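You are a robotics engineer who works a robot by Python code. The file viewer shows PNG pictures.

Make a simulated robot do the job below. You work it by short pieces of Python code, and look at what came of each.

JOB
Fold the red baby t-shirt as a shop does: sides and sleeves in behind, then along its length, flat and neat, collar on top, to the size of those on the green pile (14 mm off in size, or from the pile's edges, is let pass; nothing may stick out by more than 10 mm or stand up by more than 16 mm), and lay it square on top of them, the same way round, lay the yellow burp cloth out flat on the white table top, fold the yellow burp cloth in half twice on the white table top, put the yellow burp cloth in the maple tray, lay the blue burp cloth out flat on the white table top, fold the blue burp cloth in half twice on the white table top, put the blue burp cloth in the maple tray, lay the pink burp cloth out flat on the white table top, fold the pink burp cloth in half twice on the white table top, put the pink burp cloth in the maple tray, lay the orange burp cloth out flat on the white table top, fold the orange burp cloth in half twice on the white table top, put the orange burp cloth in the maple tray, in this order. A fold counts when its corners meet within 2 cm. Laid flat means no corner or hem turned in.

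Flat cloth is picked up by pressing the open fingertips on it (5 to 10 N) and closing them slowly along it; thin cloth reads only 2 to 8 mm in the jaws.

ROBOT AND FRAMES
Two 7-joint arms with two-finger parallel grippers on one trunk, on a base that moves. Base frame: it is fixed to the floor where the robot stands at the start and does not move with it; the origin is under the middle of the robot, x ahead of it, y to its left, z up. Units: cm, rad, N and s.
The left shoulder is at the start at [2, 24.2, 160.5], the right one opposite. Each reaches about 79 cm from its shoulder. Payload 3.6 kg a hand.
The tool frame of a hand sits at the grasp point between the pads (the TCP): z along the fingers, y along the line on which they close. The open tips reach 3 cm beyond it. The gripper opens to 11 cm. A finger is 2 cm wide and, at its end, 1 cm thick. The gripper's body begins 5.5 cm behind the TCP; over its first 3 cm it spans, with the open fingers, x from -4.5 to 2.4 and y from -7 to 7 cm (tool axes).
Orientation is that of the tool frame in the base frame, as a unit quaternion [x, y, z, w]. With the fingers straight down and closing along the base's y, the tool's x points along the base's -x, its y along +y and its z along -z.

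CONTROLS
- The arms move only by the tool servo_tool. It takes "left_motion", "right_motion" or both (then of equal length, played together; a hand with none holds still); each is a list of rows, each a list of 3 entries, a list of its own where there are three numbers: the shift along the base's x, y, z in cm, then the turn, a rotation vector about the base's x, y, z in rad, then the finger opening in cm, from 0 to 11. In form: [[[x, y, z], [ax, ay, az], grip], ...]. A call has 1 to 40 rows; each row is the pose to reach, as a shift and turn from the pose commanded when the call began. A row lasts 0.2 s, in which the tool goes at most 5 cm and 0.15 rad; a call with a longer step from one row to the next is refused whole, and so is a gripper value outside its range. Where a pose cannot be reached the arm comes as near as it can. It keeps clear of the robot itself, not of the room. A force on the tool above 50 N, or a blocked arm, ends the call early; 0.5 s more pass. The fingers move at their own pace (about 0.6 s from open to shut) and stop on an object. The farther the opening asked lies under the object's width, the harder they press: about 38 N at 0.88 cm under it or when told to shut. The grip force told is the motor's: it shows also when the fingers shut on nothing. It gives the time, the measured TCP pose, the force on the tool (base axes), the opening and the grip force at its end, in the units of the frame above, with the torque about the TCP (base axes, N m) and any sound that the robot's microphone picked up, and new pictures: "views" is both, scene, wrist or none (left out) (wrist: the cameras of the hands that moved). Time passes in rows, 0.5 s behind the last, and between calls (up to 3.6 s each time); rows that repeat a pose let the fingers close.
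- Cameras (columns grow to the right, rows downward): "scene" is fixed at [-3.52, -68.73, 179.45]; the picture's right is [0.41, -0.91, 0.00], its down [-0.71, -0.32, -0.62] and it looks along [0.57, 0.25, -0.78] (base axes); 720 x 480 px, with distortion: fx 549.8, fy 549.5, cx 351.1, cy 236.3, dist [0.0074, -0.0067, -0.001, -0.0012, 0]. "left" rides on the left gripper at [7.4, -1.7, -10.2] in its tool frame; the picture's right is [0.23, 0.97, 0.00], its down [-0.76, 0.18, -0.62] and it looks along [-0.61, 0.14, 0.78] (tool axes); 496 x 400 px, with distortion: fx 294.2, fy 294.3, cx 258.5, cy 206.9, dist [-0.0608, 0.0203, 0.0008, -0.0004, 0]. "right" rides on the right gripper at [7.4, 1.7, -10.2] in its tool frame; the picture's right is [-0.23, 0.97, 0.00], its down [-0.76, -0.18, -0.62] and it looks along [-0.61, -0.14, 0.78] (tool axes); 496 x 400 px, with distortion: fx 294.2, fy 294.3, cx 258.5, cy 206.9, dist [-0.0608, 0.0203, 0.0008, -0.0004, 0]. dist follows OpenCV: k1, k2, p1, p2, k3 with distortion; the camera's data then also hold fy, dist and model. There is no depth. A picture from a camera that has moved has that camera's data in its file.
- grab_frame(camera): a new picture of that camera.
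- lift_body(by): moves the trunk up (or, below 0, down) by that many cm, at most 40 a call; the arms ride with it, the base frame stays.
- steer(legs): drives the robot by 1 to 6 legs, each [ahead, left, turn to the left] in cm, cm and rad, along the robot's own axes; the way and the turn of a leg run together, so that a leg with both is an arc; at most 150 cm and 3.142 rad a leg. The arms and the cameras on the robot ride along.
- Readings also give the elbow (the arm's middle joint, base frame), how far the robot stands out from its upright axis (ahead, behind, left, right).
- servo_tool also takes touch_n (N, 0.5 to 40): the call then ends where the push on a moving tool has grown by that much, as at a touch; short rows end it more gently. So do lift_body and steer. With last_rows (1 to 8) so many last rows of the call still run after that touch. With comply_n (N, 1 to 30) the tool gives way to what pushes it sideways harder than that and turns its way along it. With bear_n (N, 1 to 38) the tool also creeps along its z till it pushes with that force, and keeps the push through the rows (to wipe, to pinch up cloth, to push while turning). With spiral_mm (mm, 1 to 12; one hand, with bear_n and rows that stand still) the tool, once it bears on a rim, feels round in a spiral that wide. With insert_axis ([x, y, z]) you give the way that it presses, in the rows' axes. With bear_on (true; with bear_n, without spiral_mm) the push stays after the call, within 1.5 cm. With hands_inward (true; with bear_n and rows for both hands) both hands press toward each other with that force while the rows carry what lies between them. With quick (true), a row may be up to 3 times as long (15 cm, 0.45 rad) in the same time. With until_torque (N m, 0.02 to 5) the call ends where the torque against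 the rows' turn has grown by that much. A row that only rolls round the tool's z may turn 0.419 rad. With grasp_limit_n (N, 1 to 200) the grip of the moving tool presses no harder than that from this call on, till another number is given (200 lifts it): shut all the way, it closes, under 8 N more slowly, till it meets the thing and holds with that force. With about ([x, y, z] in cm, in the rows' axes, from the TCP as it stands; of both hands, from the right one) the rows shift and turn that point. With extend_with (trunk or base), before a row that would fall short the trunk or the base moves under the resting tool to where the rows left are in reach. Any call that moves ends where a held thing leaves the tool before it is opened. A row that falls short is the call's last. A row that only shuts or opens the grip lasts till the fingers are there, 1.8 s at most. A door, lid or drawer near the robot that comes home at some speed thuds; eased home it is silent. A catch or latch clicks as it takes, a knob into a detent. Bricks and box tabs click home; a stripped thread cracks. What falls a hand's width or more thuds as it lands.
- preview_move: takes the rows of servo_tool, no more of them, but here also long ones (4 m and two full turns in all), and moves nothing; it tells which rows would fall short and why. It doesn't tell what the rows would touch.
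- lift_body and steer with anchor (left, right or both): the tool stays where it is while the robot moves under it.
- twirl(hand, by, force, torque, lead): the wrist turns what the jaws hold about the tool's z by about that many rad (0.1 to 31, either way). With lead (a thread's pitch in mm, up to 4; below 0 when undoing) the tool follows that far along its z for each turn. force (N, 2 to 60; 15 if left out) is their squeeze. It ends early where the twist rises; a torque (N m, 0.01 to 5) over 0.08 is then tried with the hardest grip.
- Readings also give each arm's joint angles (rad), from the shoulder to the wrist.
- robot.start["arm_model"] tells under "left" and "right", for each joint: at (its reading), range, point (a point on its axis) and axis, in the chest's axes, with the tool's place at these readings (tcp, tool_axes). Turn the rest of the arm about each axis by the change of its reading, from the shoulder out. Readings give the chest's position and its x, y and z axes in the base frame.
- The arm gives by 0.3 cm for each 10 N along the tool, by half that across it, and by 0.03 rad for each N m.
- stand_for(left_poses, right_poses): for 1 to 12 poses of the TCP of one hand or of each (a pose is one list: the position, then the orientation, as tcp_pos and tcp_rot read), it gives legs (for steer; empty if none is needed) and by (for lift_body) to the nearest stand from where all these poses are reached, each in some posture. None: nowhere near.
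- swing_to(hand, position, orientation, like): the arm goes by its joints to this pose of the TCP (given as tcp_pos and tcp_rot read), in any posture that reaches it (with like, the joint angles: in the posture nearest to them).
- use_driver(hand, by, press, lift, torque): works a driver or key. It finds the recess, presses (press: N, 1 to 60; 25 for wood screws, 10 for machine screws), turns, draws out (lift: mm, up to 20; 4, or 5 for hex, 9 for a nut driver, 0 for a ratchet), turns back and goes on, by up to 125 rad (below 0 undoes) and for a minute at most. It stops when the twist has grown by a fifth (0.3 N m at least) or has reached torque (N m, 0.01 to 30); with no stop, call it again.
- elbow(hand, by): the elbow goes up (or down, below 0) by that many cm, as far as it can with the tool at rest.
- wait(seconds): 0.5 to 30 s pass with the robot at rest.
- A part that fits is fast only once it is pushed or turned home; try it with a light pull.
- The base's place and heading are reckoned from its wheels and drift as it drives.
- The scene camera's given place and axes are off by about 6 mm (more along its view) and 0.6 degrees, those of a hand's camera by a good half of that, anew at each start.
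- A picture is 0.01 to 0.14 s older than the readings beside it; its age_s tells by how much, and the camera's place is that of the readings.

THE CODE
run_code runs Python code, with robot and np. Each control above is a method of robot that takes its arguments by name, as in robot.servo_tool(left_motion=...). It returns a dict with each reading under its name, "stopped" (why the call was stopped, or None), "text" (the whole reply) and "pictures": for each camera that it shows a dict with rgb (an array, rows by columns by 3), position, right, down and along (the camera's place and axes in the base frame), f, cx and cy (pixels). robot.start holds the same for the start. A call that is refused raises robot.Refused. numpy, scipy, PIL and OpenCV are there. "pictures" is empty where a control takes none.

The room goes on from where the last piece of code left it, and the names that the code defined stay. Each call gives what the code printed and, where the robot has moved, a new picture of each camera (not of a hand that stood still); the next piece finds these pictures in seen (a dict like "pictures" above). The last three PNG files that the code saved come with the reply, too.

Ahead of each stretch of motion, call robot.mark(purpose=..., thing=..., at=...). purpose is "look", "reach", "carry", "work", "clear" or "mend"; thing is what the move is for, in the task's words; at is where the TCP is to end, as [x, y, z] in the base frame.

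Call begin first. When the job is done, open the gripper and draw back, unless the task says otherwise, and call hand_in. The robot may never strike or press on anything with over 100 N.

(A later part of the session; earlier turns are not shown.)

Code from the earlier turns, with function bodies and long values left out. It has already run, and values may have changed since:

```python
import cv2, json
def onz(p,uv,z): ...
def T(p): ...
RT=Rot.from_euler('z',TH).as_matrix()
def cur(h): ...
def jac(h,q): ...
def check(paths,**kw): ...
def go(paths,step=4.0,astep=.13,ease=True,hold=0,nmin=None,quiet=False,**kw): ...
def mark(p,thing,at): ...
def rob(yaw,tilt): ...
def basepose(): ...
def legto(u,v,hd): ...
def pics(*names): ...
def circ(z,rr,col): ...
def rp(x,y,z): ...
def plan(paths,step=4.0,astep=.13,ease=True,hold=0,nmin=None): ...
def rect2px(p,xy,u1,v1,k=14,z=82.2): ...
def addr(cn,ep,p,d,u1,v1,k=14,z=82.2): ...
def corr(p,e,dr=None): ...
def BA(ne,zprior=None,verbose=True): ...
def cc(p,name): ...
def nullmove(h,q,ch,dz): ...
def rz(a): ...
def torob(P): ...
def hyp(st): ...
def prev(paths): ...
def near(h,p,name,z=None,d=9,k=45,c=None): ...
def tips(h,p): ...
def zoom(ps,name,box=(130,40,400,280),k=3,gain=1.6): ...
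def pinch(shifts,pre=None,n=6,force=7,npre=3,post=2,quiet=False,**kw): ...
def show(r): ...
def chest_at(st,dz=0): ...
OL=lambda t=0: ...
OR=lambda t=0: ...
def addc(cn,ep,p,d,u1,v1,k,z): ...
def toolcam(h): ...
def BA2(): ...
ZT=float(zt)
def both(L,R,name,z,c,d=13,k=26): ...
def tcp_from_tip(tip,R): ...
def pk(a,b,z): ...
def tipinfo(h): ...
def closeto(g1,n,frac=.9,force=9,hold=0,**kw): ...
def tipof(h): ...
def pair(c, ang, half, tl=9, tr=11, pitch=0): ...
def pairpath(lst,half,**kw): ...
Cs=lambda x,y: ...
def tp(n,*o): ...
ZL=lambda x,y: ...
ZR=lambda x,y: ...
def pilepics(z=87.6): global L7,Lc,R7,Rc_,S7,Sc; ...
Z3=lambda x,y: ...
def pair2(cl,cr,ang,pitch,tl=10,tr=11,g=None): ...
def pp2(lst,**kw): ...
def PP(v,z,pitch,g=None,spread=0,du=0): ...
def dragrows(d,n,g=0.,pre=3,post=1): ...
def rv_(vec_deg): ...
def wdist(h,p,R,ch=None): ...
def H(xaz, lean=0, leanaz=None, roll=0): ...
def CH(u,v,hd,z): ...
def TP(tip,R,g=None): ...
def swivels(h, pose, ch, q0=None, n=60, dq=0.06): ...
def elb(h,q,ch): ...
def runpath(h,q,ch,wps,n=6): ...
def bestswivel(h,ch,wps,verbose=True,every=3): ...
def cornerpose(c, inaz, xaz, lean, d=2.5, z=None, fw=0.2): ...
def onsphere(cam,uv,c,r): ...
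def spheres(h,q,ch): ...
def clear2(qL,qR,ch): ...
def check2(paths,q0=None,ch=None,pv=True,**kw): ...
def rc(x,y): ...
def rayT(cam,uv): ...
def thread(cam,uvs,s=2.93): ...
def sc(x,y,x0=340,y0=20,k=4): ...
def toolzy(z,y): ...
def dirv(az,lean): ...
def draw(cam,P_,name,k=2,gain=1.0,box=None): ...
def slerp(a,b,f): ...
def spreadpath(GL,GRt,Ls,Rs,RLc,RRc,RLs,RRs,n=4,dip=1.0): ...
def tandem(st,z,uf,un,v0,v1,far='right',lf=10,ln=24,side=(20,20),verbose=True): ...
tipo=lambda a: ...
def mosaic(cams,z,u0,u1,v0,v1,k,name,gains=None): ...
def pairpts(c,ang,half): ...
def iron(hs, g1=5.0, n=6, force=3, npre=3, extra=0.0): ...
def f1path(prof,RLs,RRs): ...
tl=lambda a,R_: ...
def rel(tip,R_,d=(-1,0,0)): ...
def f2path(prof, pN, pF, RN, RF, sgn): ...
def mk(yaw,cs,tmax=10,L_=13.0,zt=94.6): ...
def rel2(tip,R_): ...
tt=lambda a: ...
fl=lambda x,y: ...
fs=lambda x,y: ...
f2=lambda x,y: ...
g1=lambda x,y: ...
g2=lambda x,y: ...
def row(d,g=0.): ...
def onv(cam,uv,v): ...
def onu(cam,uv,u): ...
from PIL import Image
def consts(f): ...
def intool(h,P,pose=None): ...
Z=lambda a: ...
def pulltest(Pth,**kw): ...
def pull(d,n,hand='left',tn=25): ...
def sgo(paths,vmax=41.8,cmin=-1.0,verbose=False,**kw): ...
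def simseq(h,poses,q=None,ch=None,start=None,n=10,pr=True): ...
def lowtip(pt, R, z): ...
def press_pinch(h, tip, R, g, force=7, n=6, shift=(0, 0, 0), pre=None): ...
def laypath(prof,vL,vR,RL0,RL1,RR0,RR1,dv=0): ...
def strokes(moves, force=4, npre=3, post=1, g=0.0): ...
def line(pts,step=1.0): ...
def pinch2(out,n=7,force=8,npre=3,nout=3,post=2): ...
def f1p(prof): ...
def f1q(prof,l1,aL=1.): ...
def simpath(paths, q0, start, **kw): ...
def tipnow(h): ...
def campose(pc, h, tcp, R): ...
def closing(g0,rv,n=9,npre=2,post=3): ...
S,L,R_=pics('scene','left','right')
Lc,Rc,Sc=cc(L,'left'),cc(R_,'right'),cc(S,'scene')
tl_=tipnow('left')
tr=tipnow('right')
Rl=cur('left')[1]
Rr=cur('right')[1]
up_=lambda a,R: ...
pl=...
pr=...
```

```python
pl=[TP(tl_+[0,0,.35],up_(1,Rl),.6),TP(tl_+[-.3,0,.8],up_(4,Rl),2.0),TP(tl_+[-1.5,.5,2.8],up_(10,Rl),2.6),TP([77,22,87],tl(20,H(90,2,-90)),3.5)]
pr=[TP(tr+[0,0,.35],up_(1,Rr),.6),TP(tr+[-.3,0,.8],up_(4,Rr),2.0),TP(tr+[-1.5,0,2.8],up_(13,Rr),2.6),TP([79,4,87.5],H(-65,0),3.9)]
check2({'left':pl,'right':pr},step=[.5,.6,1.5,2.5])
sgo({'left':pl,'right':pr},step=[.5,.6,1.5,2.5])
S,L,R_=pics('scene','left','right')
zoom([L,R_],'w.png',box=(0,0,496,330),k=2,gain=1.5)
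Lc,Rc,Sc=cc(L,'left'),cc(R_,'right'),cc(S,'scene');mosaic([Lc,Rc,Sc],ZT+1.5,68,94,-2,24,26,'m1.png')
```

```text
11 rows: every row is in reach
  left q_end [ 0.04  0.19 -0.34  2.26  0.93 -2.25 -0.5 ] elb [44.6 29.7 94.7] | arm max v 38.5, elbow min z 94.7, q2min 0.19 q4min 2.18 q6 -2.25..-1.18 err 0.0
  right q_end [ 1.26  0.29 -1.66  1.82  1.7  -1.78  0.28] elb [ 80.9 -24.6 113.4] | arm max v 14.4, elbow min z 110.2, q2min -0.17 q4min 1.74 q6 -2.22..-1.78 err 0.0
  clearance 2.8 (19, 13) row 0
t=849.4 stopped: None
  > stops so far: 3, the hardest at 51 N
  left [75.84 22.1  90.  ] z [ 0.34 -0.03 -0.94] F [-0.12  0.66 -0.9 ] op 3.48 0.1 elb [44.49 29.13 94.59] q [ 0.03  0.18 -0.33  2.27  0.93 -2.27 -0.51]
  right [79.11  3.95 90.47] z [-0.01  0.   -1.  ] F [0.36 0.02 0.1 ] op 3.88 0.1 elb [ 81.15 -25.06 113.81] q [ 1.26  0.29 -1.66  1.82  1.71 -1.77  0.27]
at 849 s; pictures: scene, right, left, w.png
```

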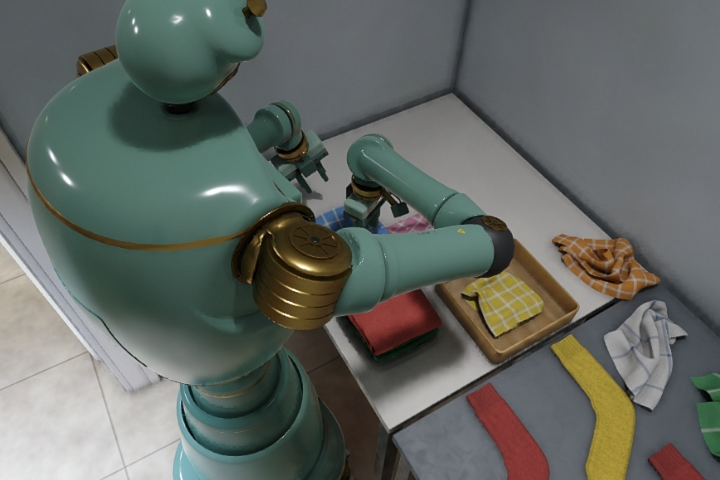

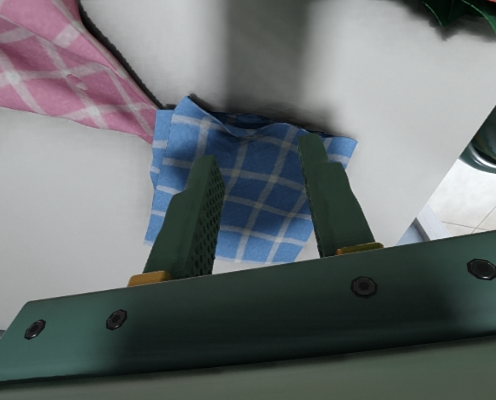

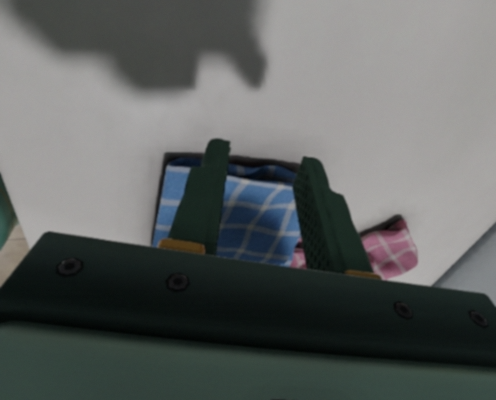

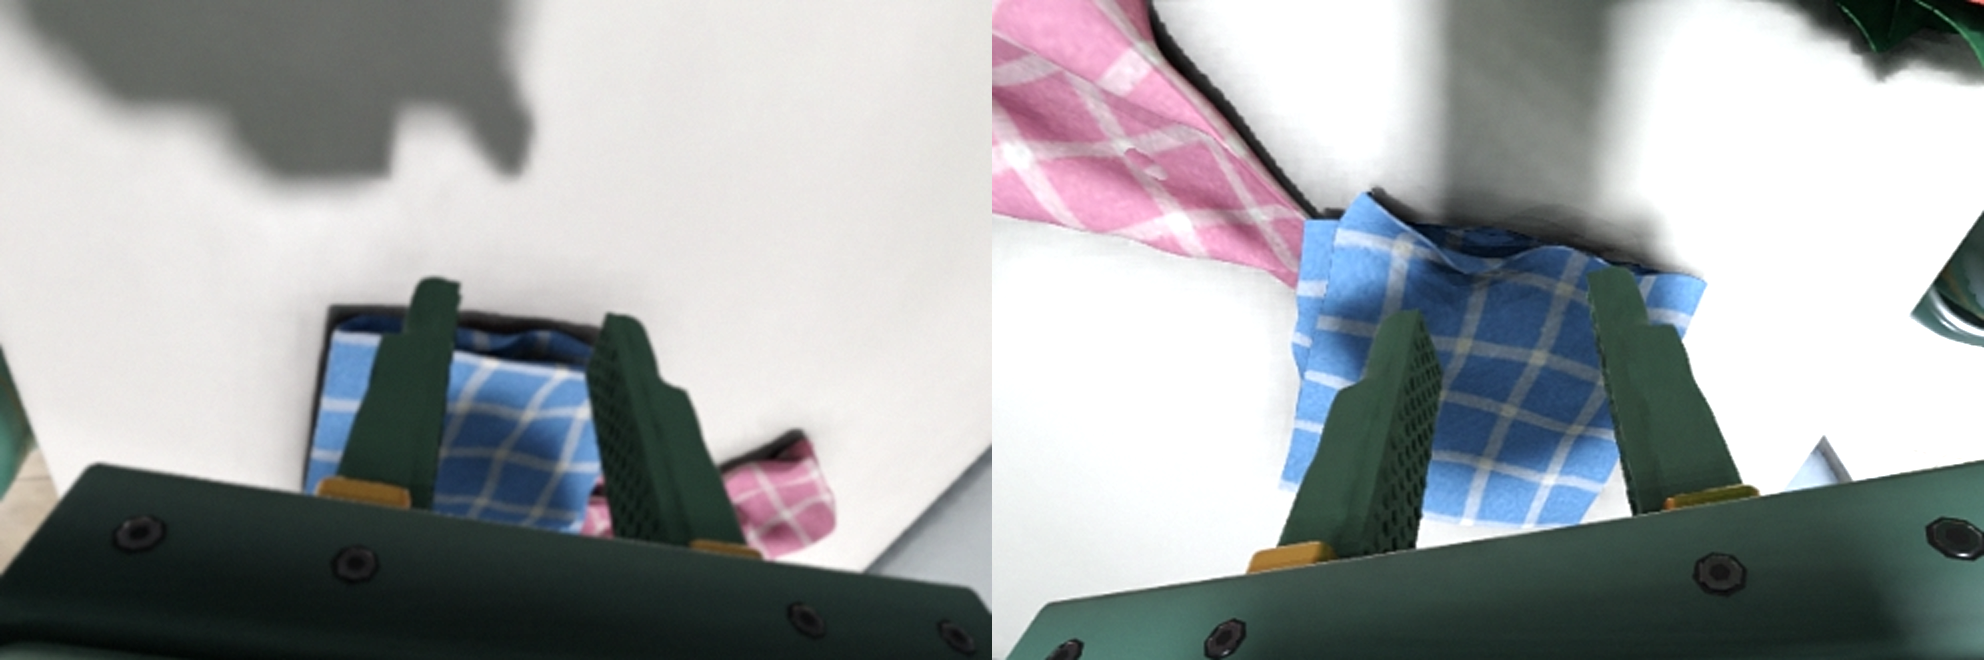

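```python
zoom([R_],'w.png',box=(135,80,285,170),k=12,gain=1.5)
mosaic([Lc,Rc,Sc],ZT+1.5,68,94,-2,24,26,'m2.png')
for n,uv in[('B outer-left',(189,95.5)),('inner-left',(157,110.5))]:
    print(n,[T(onz(Rc,[uv],z)).round(1).tolist() for z in(80.5,81.5,82.5)])
```

```text
B outer-left [[83.8, 4.0, 80.5], [83.6, 3.6, 81.5], [83.5, 3.2, 82.5]]
inner-left [[85.9, 5.4, 80.5], [85.6, 5.0, 81.5], [85.4, 4.6, 82.5]]
at 849 s; pictures: w.png
```

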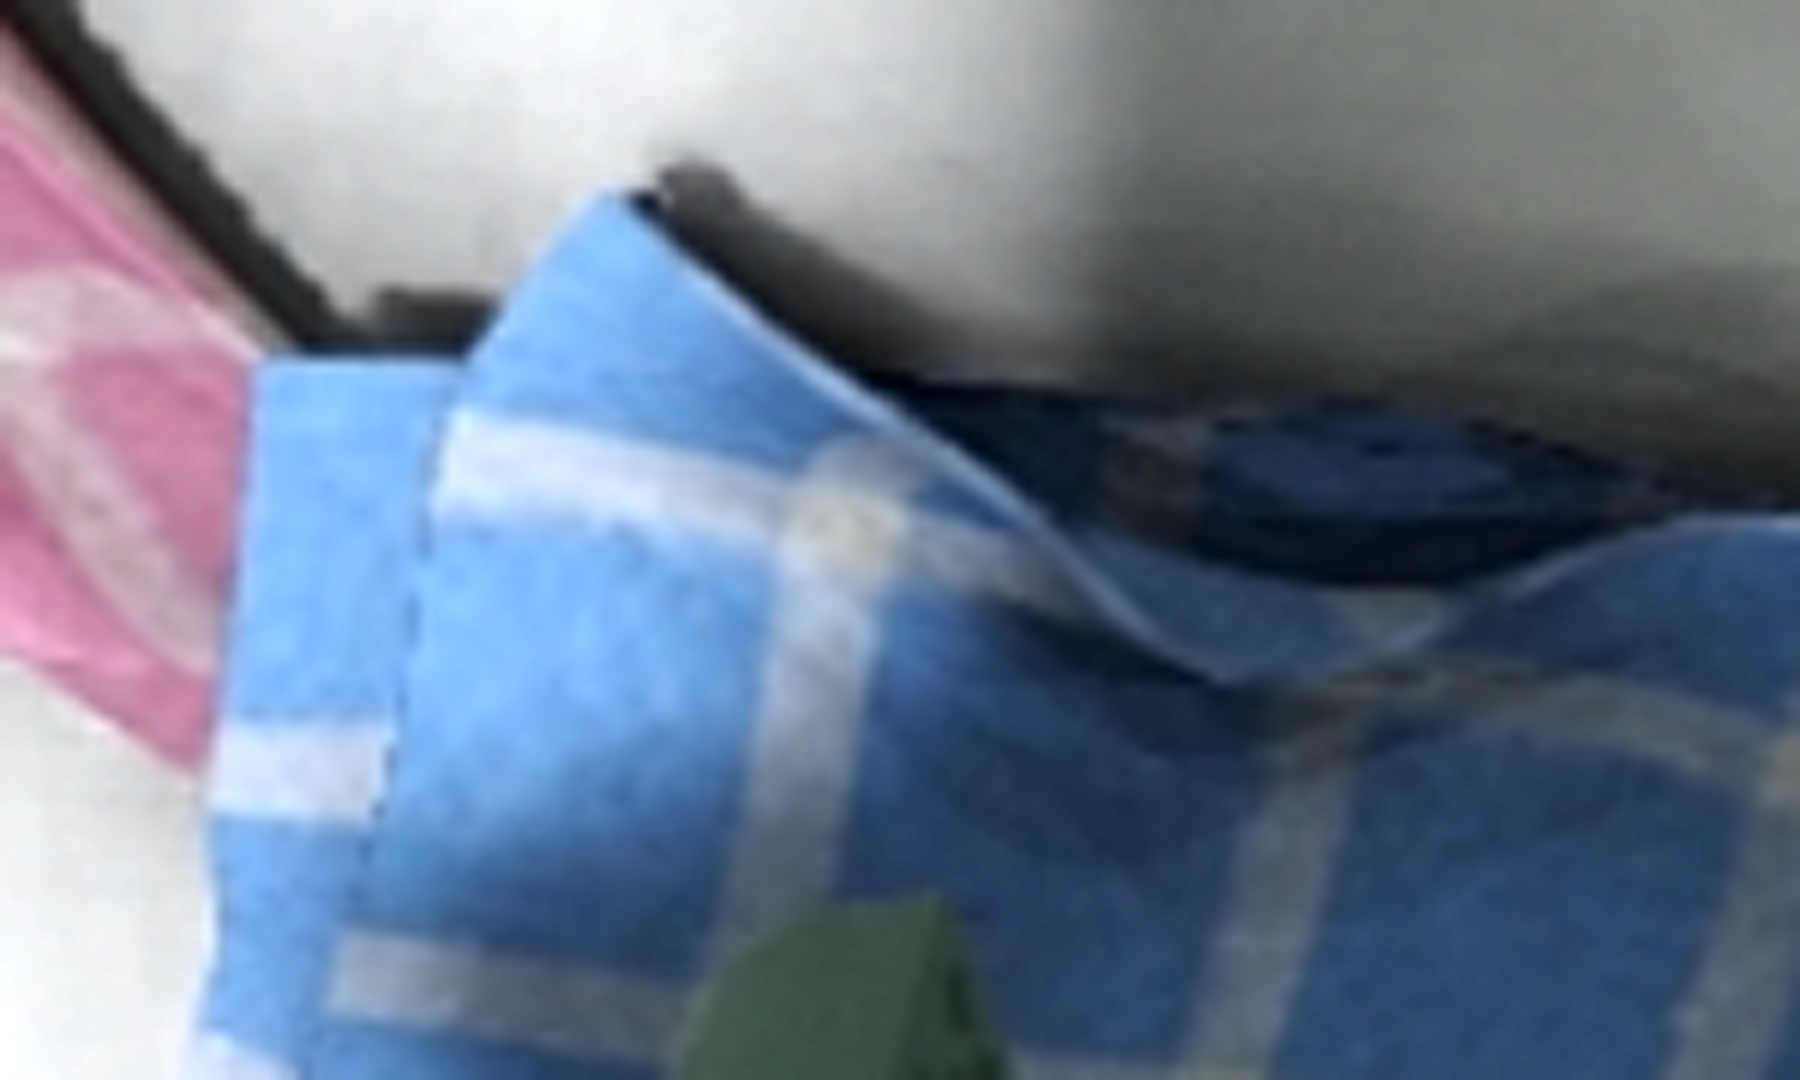

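```python
Rp=Rc
mark('mend','blue burp cloth',[89.5,8,87.5])
sgo({'right':[TP([84.5,5.5,87],H(-35,-6),6),TP([89,8,84.6],H(-8,-16),9)]},step=3)
S,L,R_=pics('scene','left','right');Lc,Rc,Sc=cc(L,'left'),cc(R_,'right'),cc(S,'scene')
zoom([R_],'w.png',box=(150,130,350,260),k=9,gain=1.8)
mosaic([Lc,Rc,Sc],ZT+1.5,68,94,-2,24,26,'m2.png')
```

```text
t=851.9 stopped: None
  > stops so far: 3, the hardest at 51 N
  left [75.84 22.09 90.  ] z [ 0.34 -0.03 -0.94] F [-0.16 -0.12  0.2 ] op 3.48 0.1 elb [44.49 29.13 94.59] q [ 0.03  0.18 -0.33  2.27  0.93 -2.27 -0.51]
  right [89.77  8.08 87.52] z [-0.27  0.04 -0.96] F [-0.52 -0.14  0.2 ] op 8.98 0.0 elb [ 79.69 -16.3  111.39] q [ 1.18  0.02 -1.4   0.94  1.93 -1.83 -1.37]
at 852 s; pictures: scene, right, w.png
```

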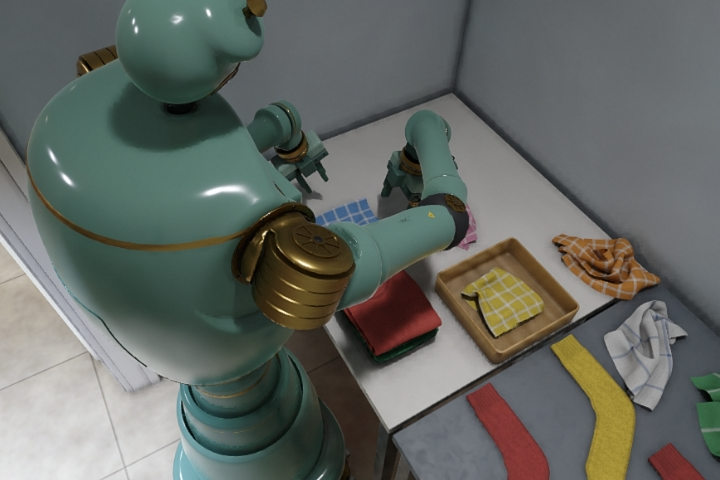

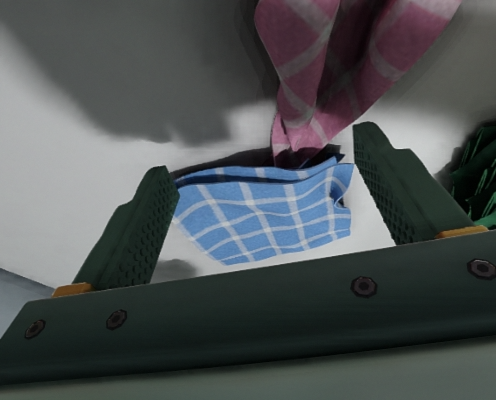

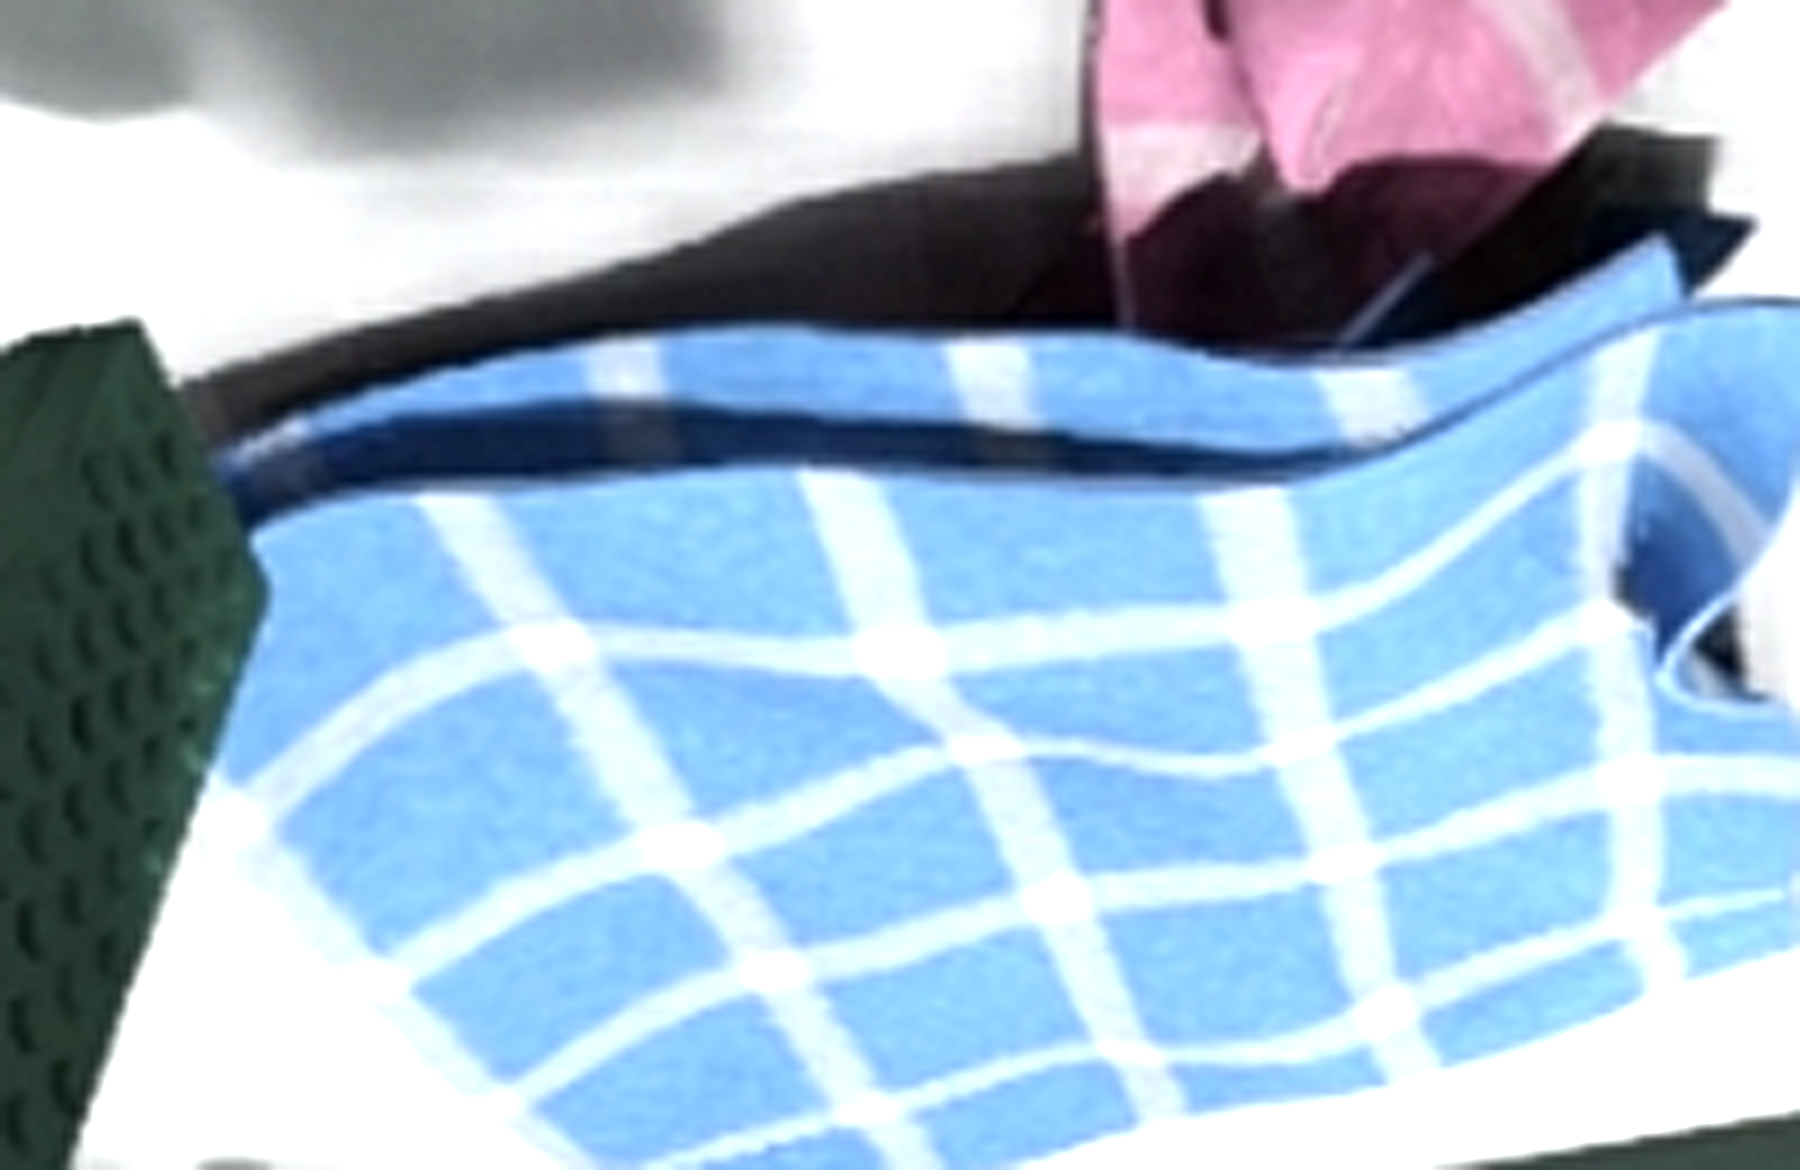

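```python
ims=[pics('right')[0]['rgb'].astype(float) for _ in range(3)];im=np.mean(ims,0);box=(270,135,365,190)
z=cv2.resize(im[box[1]:box[3],box[0]:box[2]],None,fx=18,fy=18,interpolation=cv2.INTER_CUBIC)
Image.fromarray((255*np.clip(z/170,0,1)**.45).astype(np.uint8)).save('w.png')
tp('C inner-left',(Rp,(157,110.5)),(Rc,(334.5,156)))
tp('B outer-left',(Rp,(187,95.7)),(Rc,(354,164)))
tp('bottom tip',(Rp,(189.5,96)),(Rc,(345,154)))
print('4th',[T(onz(Rc,[(309,158.5)],z)).round(1).tolist() for z in(80.5,81.2,82)])
```

```text
C inner-left [85.41  4.56 82.38] [0.05, 0.05]
B outer-left [83.7   3.44 81.95] [0.04, 0.04]
bottom tip [83.71  3.79 80.91] [0.06, 0.06]
4th [[83.9, 6.1, 80.5], [84.6, 6.1, 81.2], [85.5, 6.0, 82.0]]
at 852 s; pictures: w.png
```

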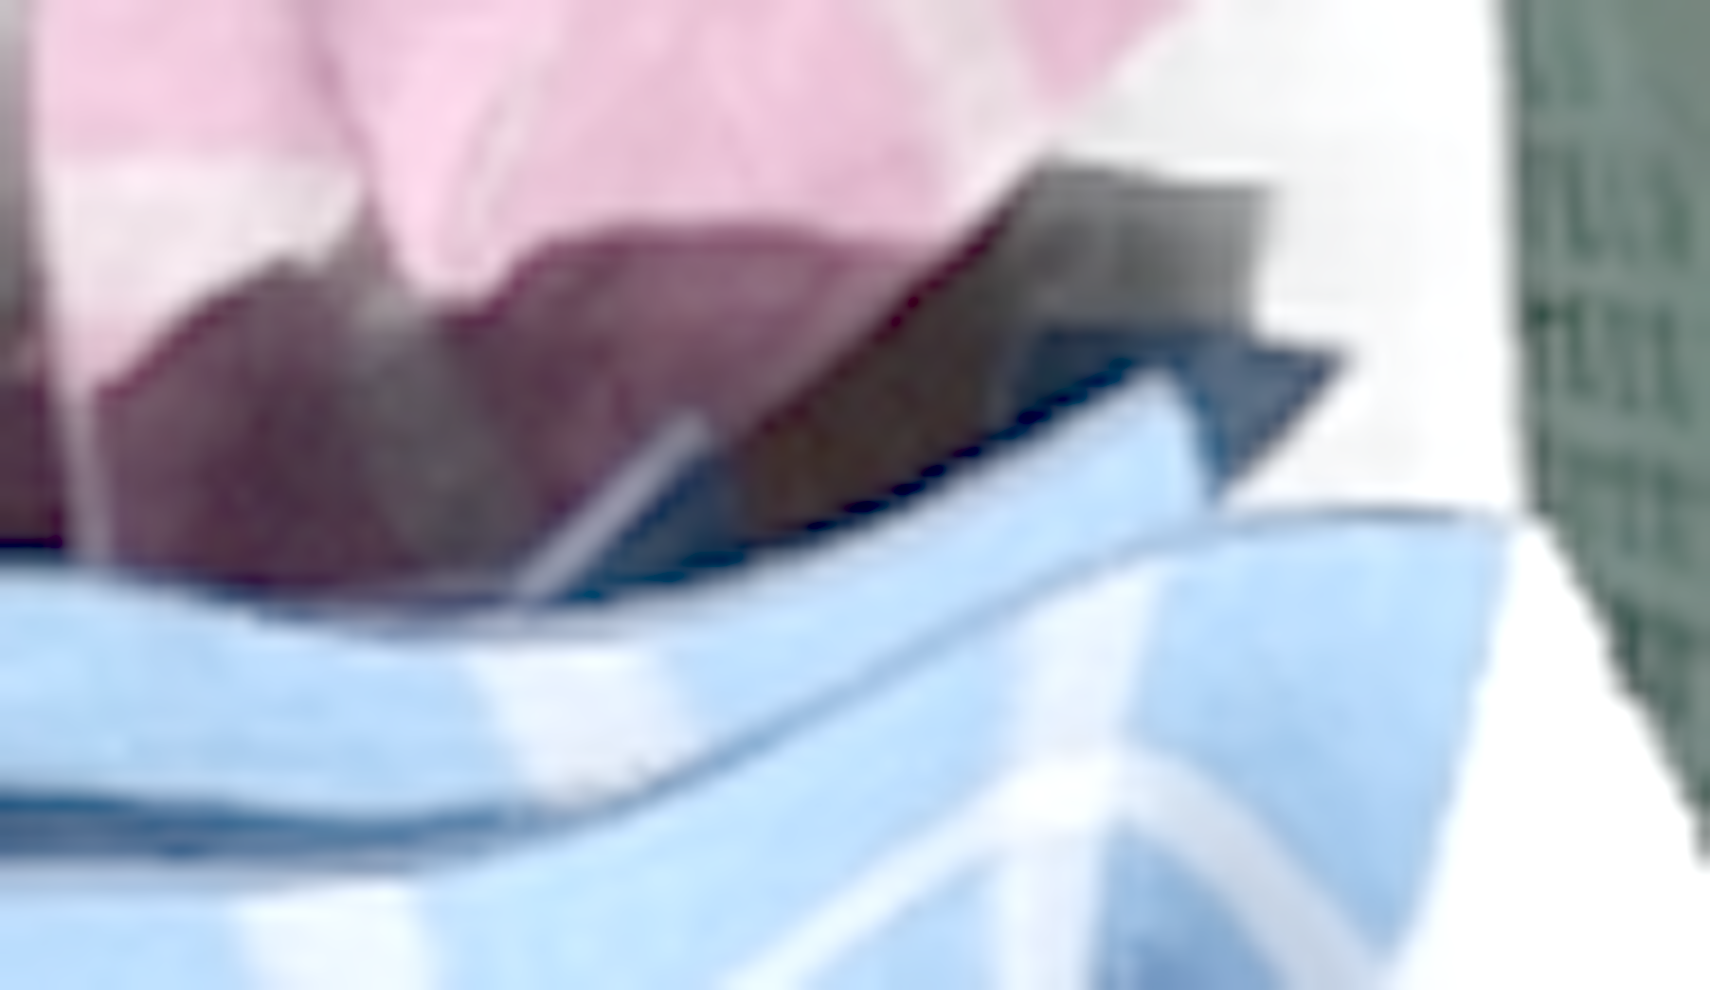

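```python
RLP=tl(20,H(90,2,-90));RRP=H(-8,-10)
mark('mend','blue burp cloth',[76.5,12,83.6])
pl=[TP([77.3,16,85.5],RLP,1.5),TP([77.6,12.2,83.5],RLP,0),TP([77.8,12,81.2],RLP,0)]
pr=[TP([89,6,84.6],H(-8,-13),3),TP([89,5,83.6],RRP,0),TP([88.9,5,81.3],RRP,0)]
sgo({'left':pl,'right':pr},step=2.2,cmin=1)
r=strokes({'left':[[0,0,0]],'right':[[0,0,0]]},force=2.6,npre=3,post=1)
print(tipnow('left'),tipnow('right'))
S,L,R_=pics('scene','left','right');Lc,Rc,Sc=cc(L,'left'),cc(R_,'right'),cc(S,'scene')
zoom([L,R_],'w.png',box=(60,20,460,300),k=2.4,gain=1.7)
```

```text
t=853.8 stopped: None
  > stops so far: 3, the hardest at 51 N
  left [76.99 12.06 83.97] z [ 0.34 -0.03 -0.94] F [-0.49  1.    0.  ] op 0.0 29.6 elb [45.97 25.97 94.32] q [ 0.08  0.1  -0.65  2.01  0.58 -1.97 -0.45]
  right [89.37  4.93 84.12] z [-0.17  0.03 -0.99] F [ 0.84 -0.13  0.3 ] op 0.01 29.5 elb [ 78.99 -20.54 109.64] q [ 1.11  0.14 -1.43  1.13  1.75 -1.72 -1.34]
t=855.2 stopped: None
  > stops so far: 3, the hardest at 51 N
  left [77.05 11.92 83.64] z [ 0.34 -0.03 -0.94] F [ 0.74 -0.33  0.5 ] op 0.0 29.8 elb [46.2  26.33 94.21] q [ 0.08  0.1  -0.65  2.    0.57 -1.96 -0.45]
  right [89.47  4.73 83.8 ] z [-0.17  0.03 -0.99] F [-0.14  0.02 -0.2 ] op 0.01 29.0 elb [ 78.99 -20.65 109.17] q [ 1.11  0.14 -1.44  1.12  1.74 -1.71 -1.35]
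[78.08 11.84 80.82] [88.97  4.81 80.84]
at 855 s; pictures: scene, right, left, w.png
```

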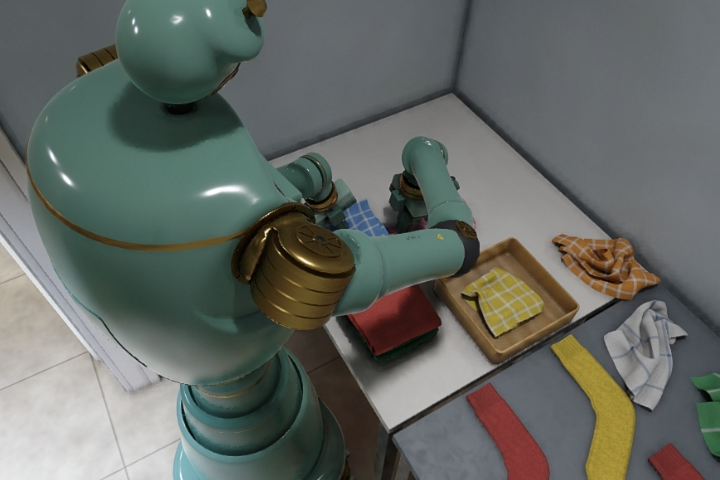

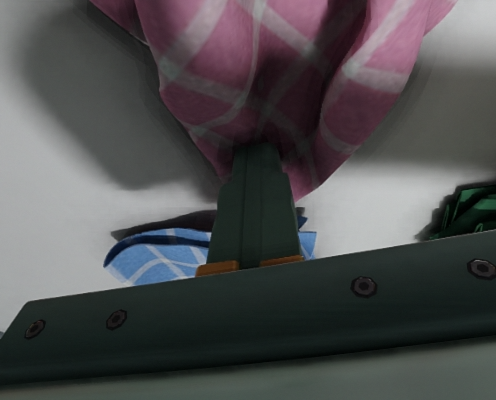

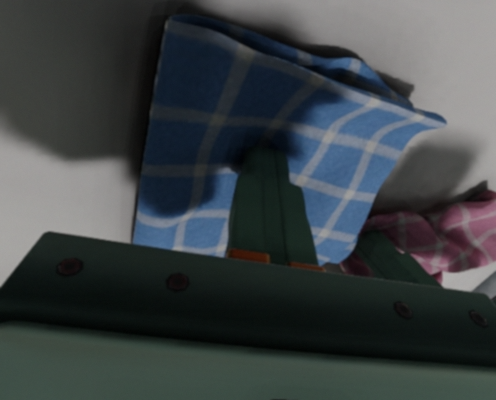

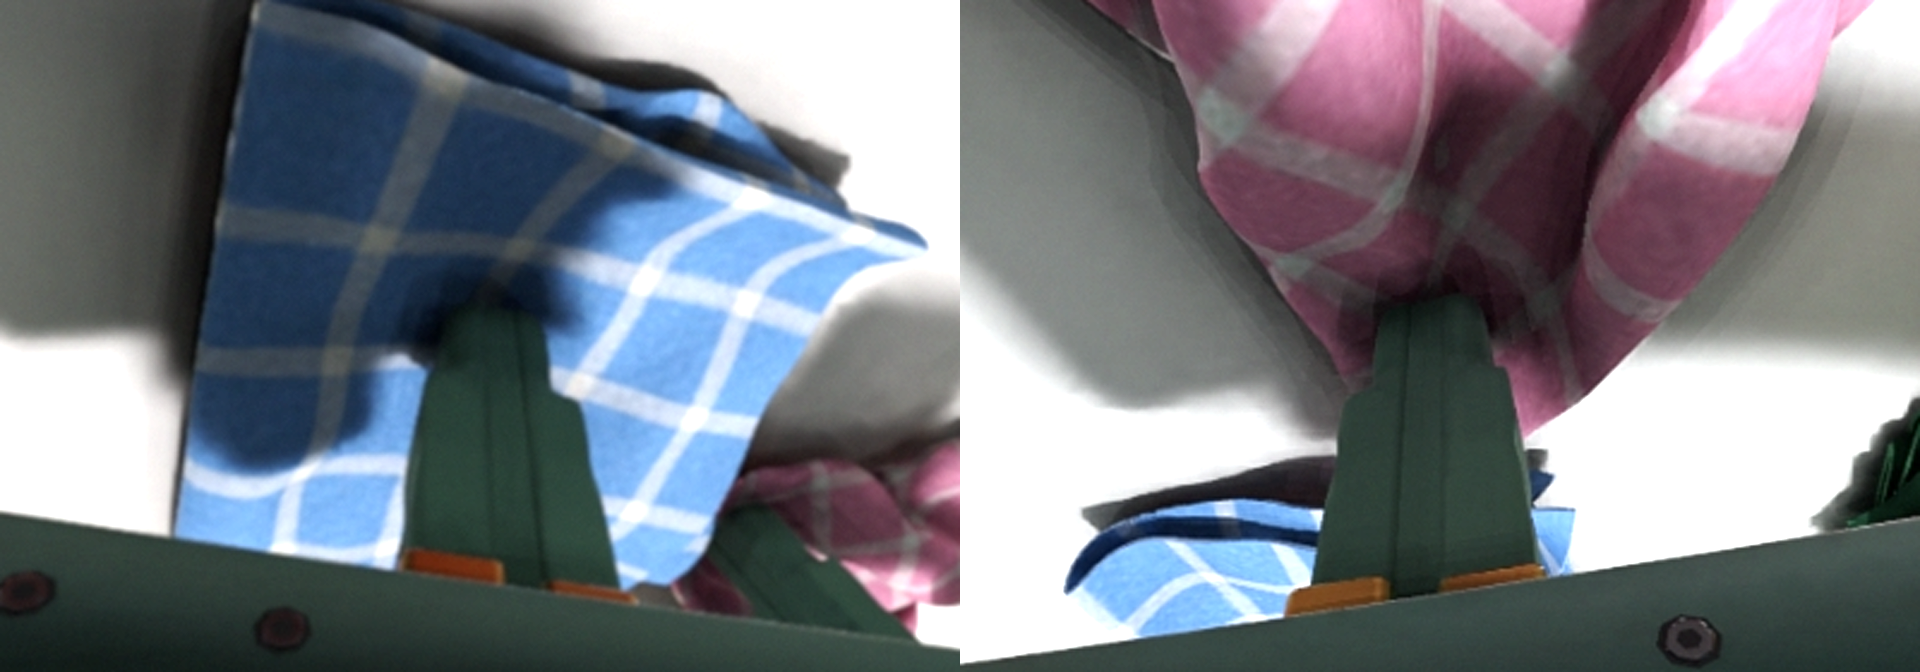

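```python
tr=tipnow('right');tl_=tipnow('left');RRP=H(-8,1)
sgo({'right':[TP([88.9,4.8,80.55],RRP,0)],'left':[TP(tl_+[0,0,-.1],RLP,0)]},step=.5,cmin=.5,quiet=True)
mark('mend','blue burp cloth',[91,9.6,83.4])
r=strokes({'left':[[0,0,0]],'right':line([[.9,1.4],[1.6,3.1],[2.0,4.9]],.8)},force=3.0,npre=4,post=1)
print(tipnow('left'),tipnow('right'))
S,L,R_=pics('scene','left','right');Lc,Rc,Sc=cc(L,'left'),cc(R_,'right'),cc(S,'scene')
zoom([L,R_],'w.png',box=(60,20,460,300),k=2.4,gain=1.7)
```

```text
t=858.9 stopped: None
  > stops so far: 3, the hardest at 51 N
  left [77.04 12.02 83.55] z [ 0.35 -0.04 -0.94] F [-0.62 -0.34  3.6 ] op 0.0 29.7 elb [46.18 26.38 94.16] q [ 0.08  0.11 -0.65  2.    0.58 -1.93 -0.46]
  right [90.62  9.74 83.3 ] z [ 0.02  0.   -1.  ] F [-0.37  0.84  2.7 ] op 0.01 29.7 elb [ 77.88 -15.28 109.53] q [ 1.12 -0.02 -1.48  0.99  1.52 -1.62 -1.31]
[78.08 11.89 80.74] [90.67  9.74 80.3 ]
at 859 s; pictures: scene, right, w.png
```

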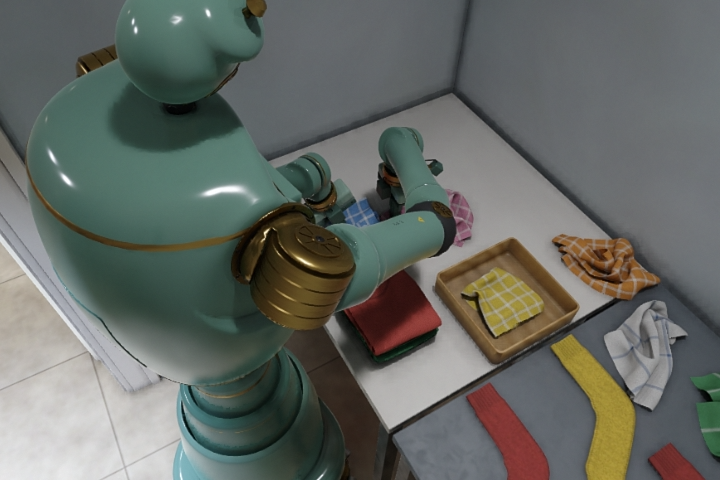

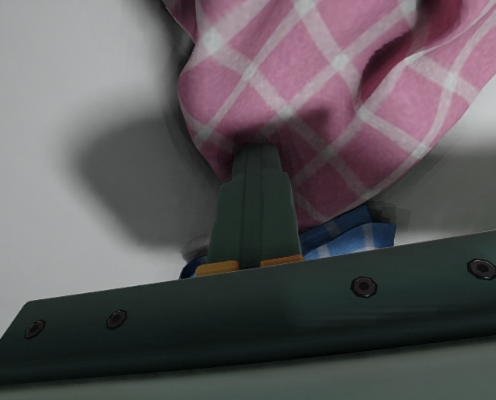

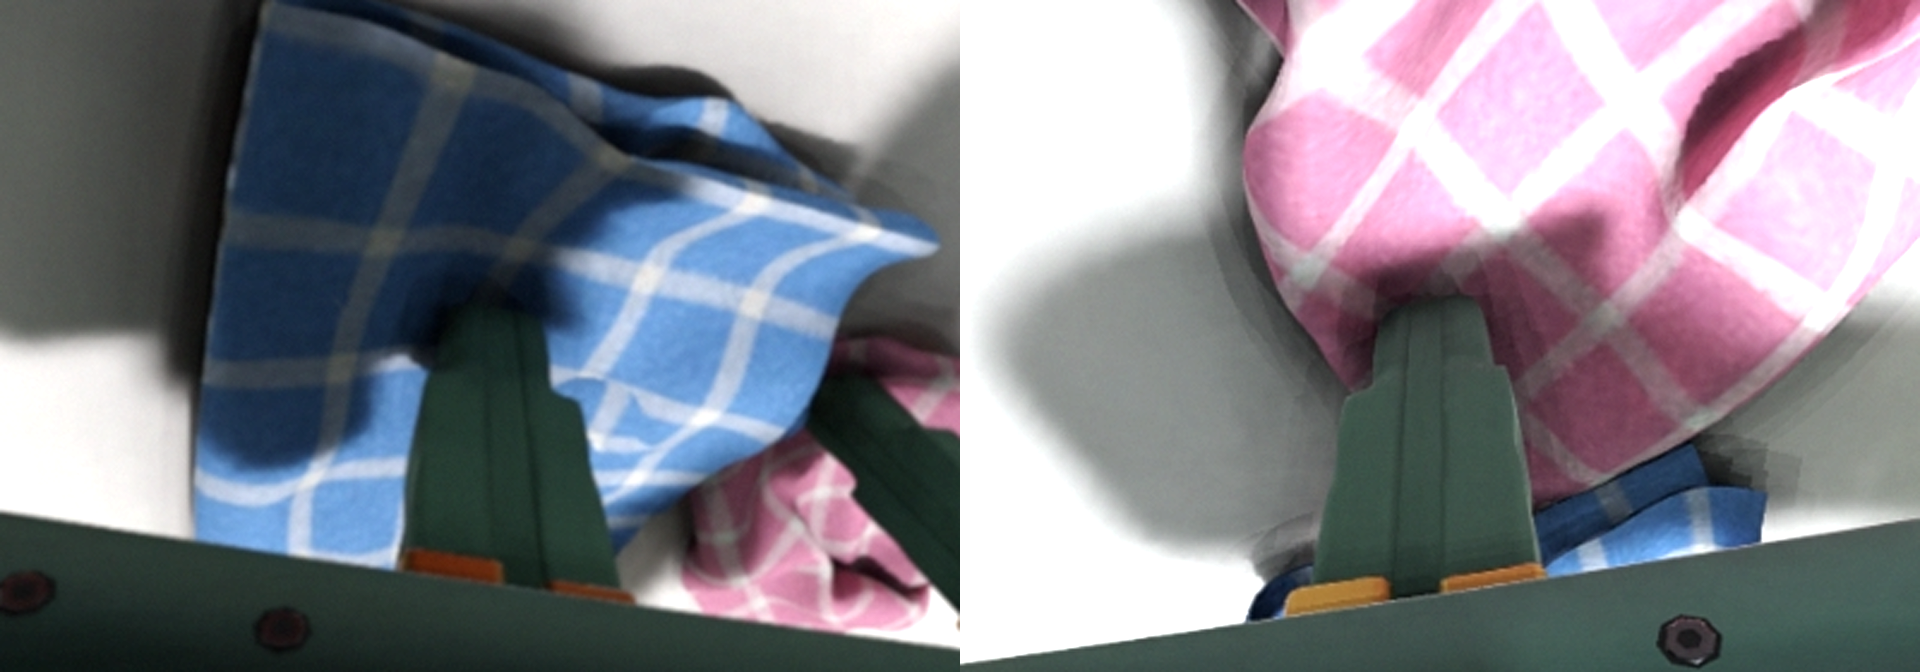

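```python
Lb=Lc
r=strokes({'left':[[0,0,0]],'right':line([[2.0,0]],.4)},force=3.0,npre=1,post=1)
print(tipnow('left'),tipnow('right'))
S,L,R_=pics('scene','left','right');Lc,Rc,Sc=cc(L,'left'),cc(R_,'right'),cc(S,'scene')
zoom([Lb,L],'w.png',box=(110,0,480,260),k=2.6,gain=1.8)
```

```text
t=860.6 stopped: None
  > stops so far: 3, the hardest at 51 N
  left [77.04 12.01 83.57] z [ 0.35 -0.04 -0.94] F [ 1.64 -0.03  2.7 ] op 0.0 29.6 elb [46.18 26.38 94.16] q [ 0.08  0.11 -0.65  2.    0.58 -1.93 -0.46]
  right [92.75  9.77 83.31] z [ 0.02  0.   -1.  ] F [-1.58 -0.05  2.2 ] op 0.01 29.8 elb [ 78.13 -14.26 110.31] q [ 1.13 -0.07 -1.45  0.86  1.52 -1.59 -1.41]
[78.08 11.88 80.76] [92.79  9.78 80.31]
at 861 s; pictures: scene, right, w.png
```

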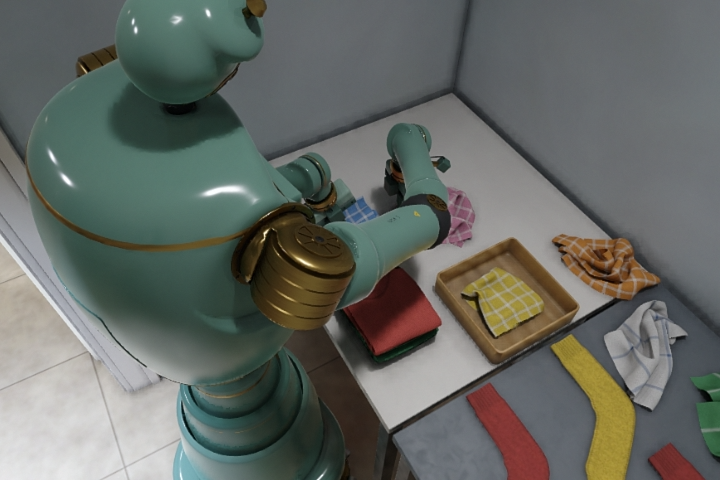

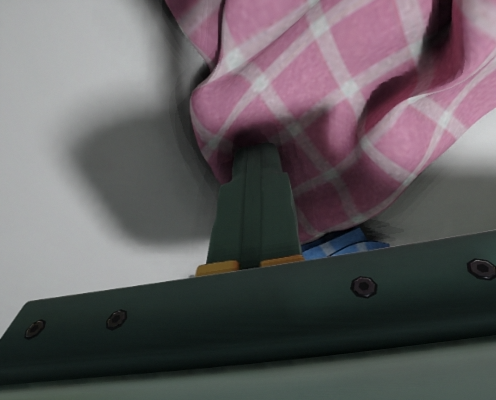

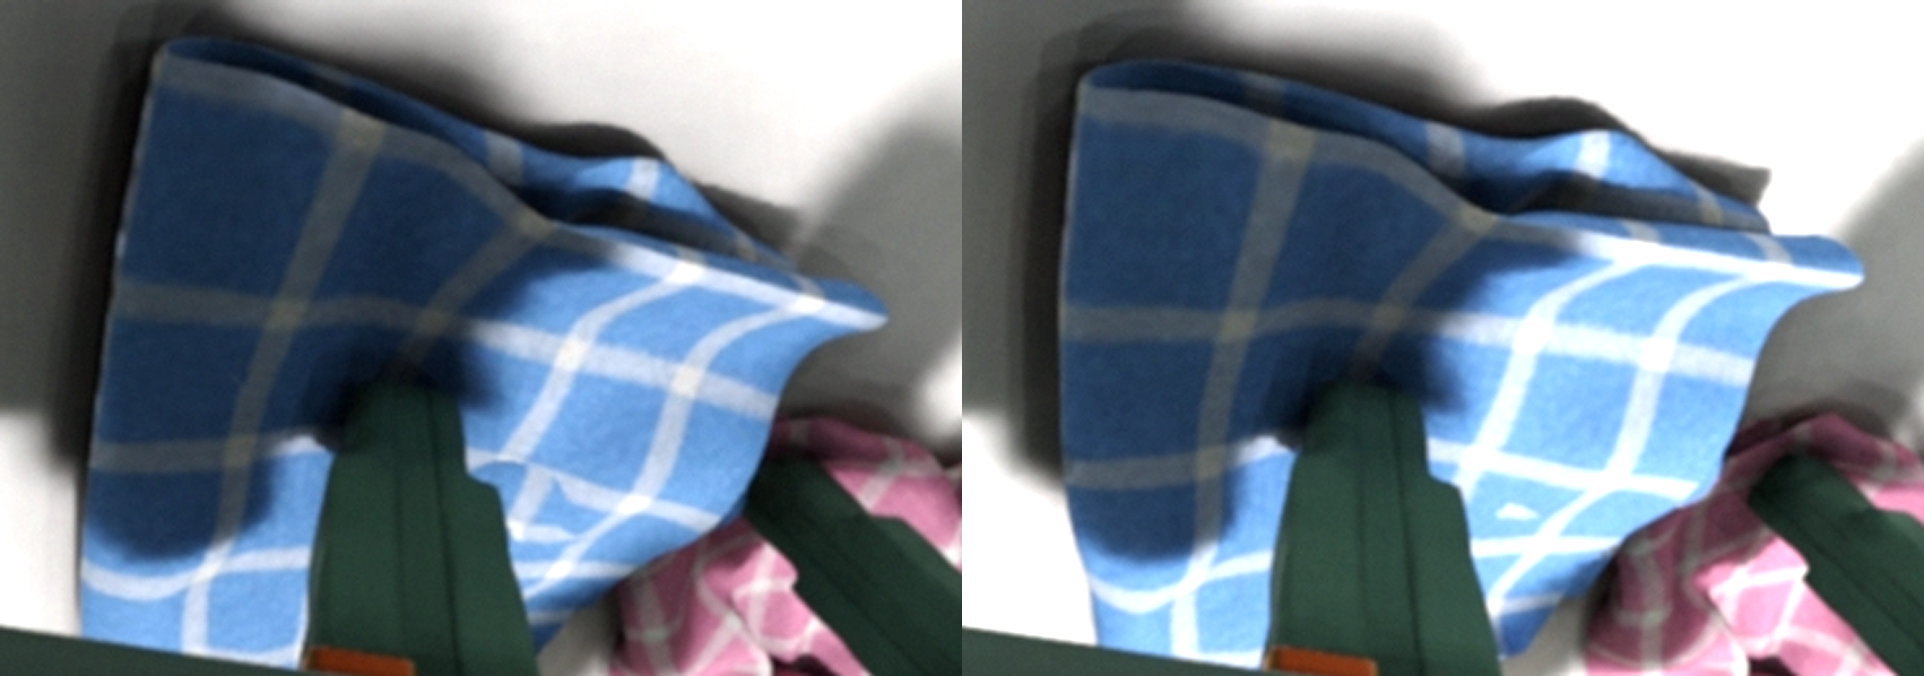

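```python
tr=tipnow('right');tl_=tipnow('left')
mark('look','blue burp cloth',[88.5,5.5,87.5])
sgo({'left':[TP(tl_+[-.4,0,1.8],RLP,0),TP([75.5,13,84.5],RLP,0)],'right':[TP(tr+[-.2,-.2,2.6],RRP,1),TP([87.5,5,84.8],H(-15,-14),7)]},step=2.5)
S,L,R_=pics('scene','left','right');Lc,Rc,Sc=cc(L,'left'),cc(R_,'right'),cc(S,'scene')
zoom([R_],'w.png',box=(150,110,350,240),k=9,gain=1.7)
```

```text
t=862.5 stopped: None
  > stops so far: 3, the hardest at 51 N
  left [74.41 13.11 87.07] z [ 0.34 -0.03 -0.94] F [0.08 0.06 0.  ] op 0.0 29.8 elb [43.78 25.27 94.26] q [-0.    0.09 -0.6   2.18  0.63 -2.13 -0.43]
  right [88.19  4.61 87.49] z [-0.23  0.06 -0.97] F [-0.44  0.42  0.  ] op 6.96 0.1 elb [ 79.45 -22.08 110.43] q [ 1.13  0.2  -1.38  1.25  1.87 -1.83 -1.13]
at 863 s; pictures: scene, right, left, w.png
```

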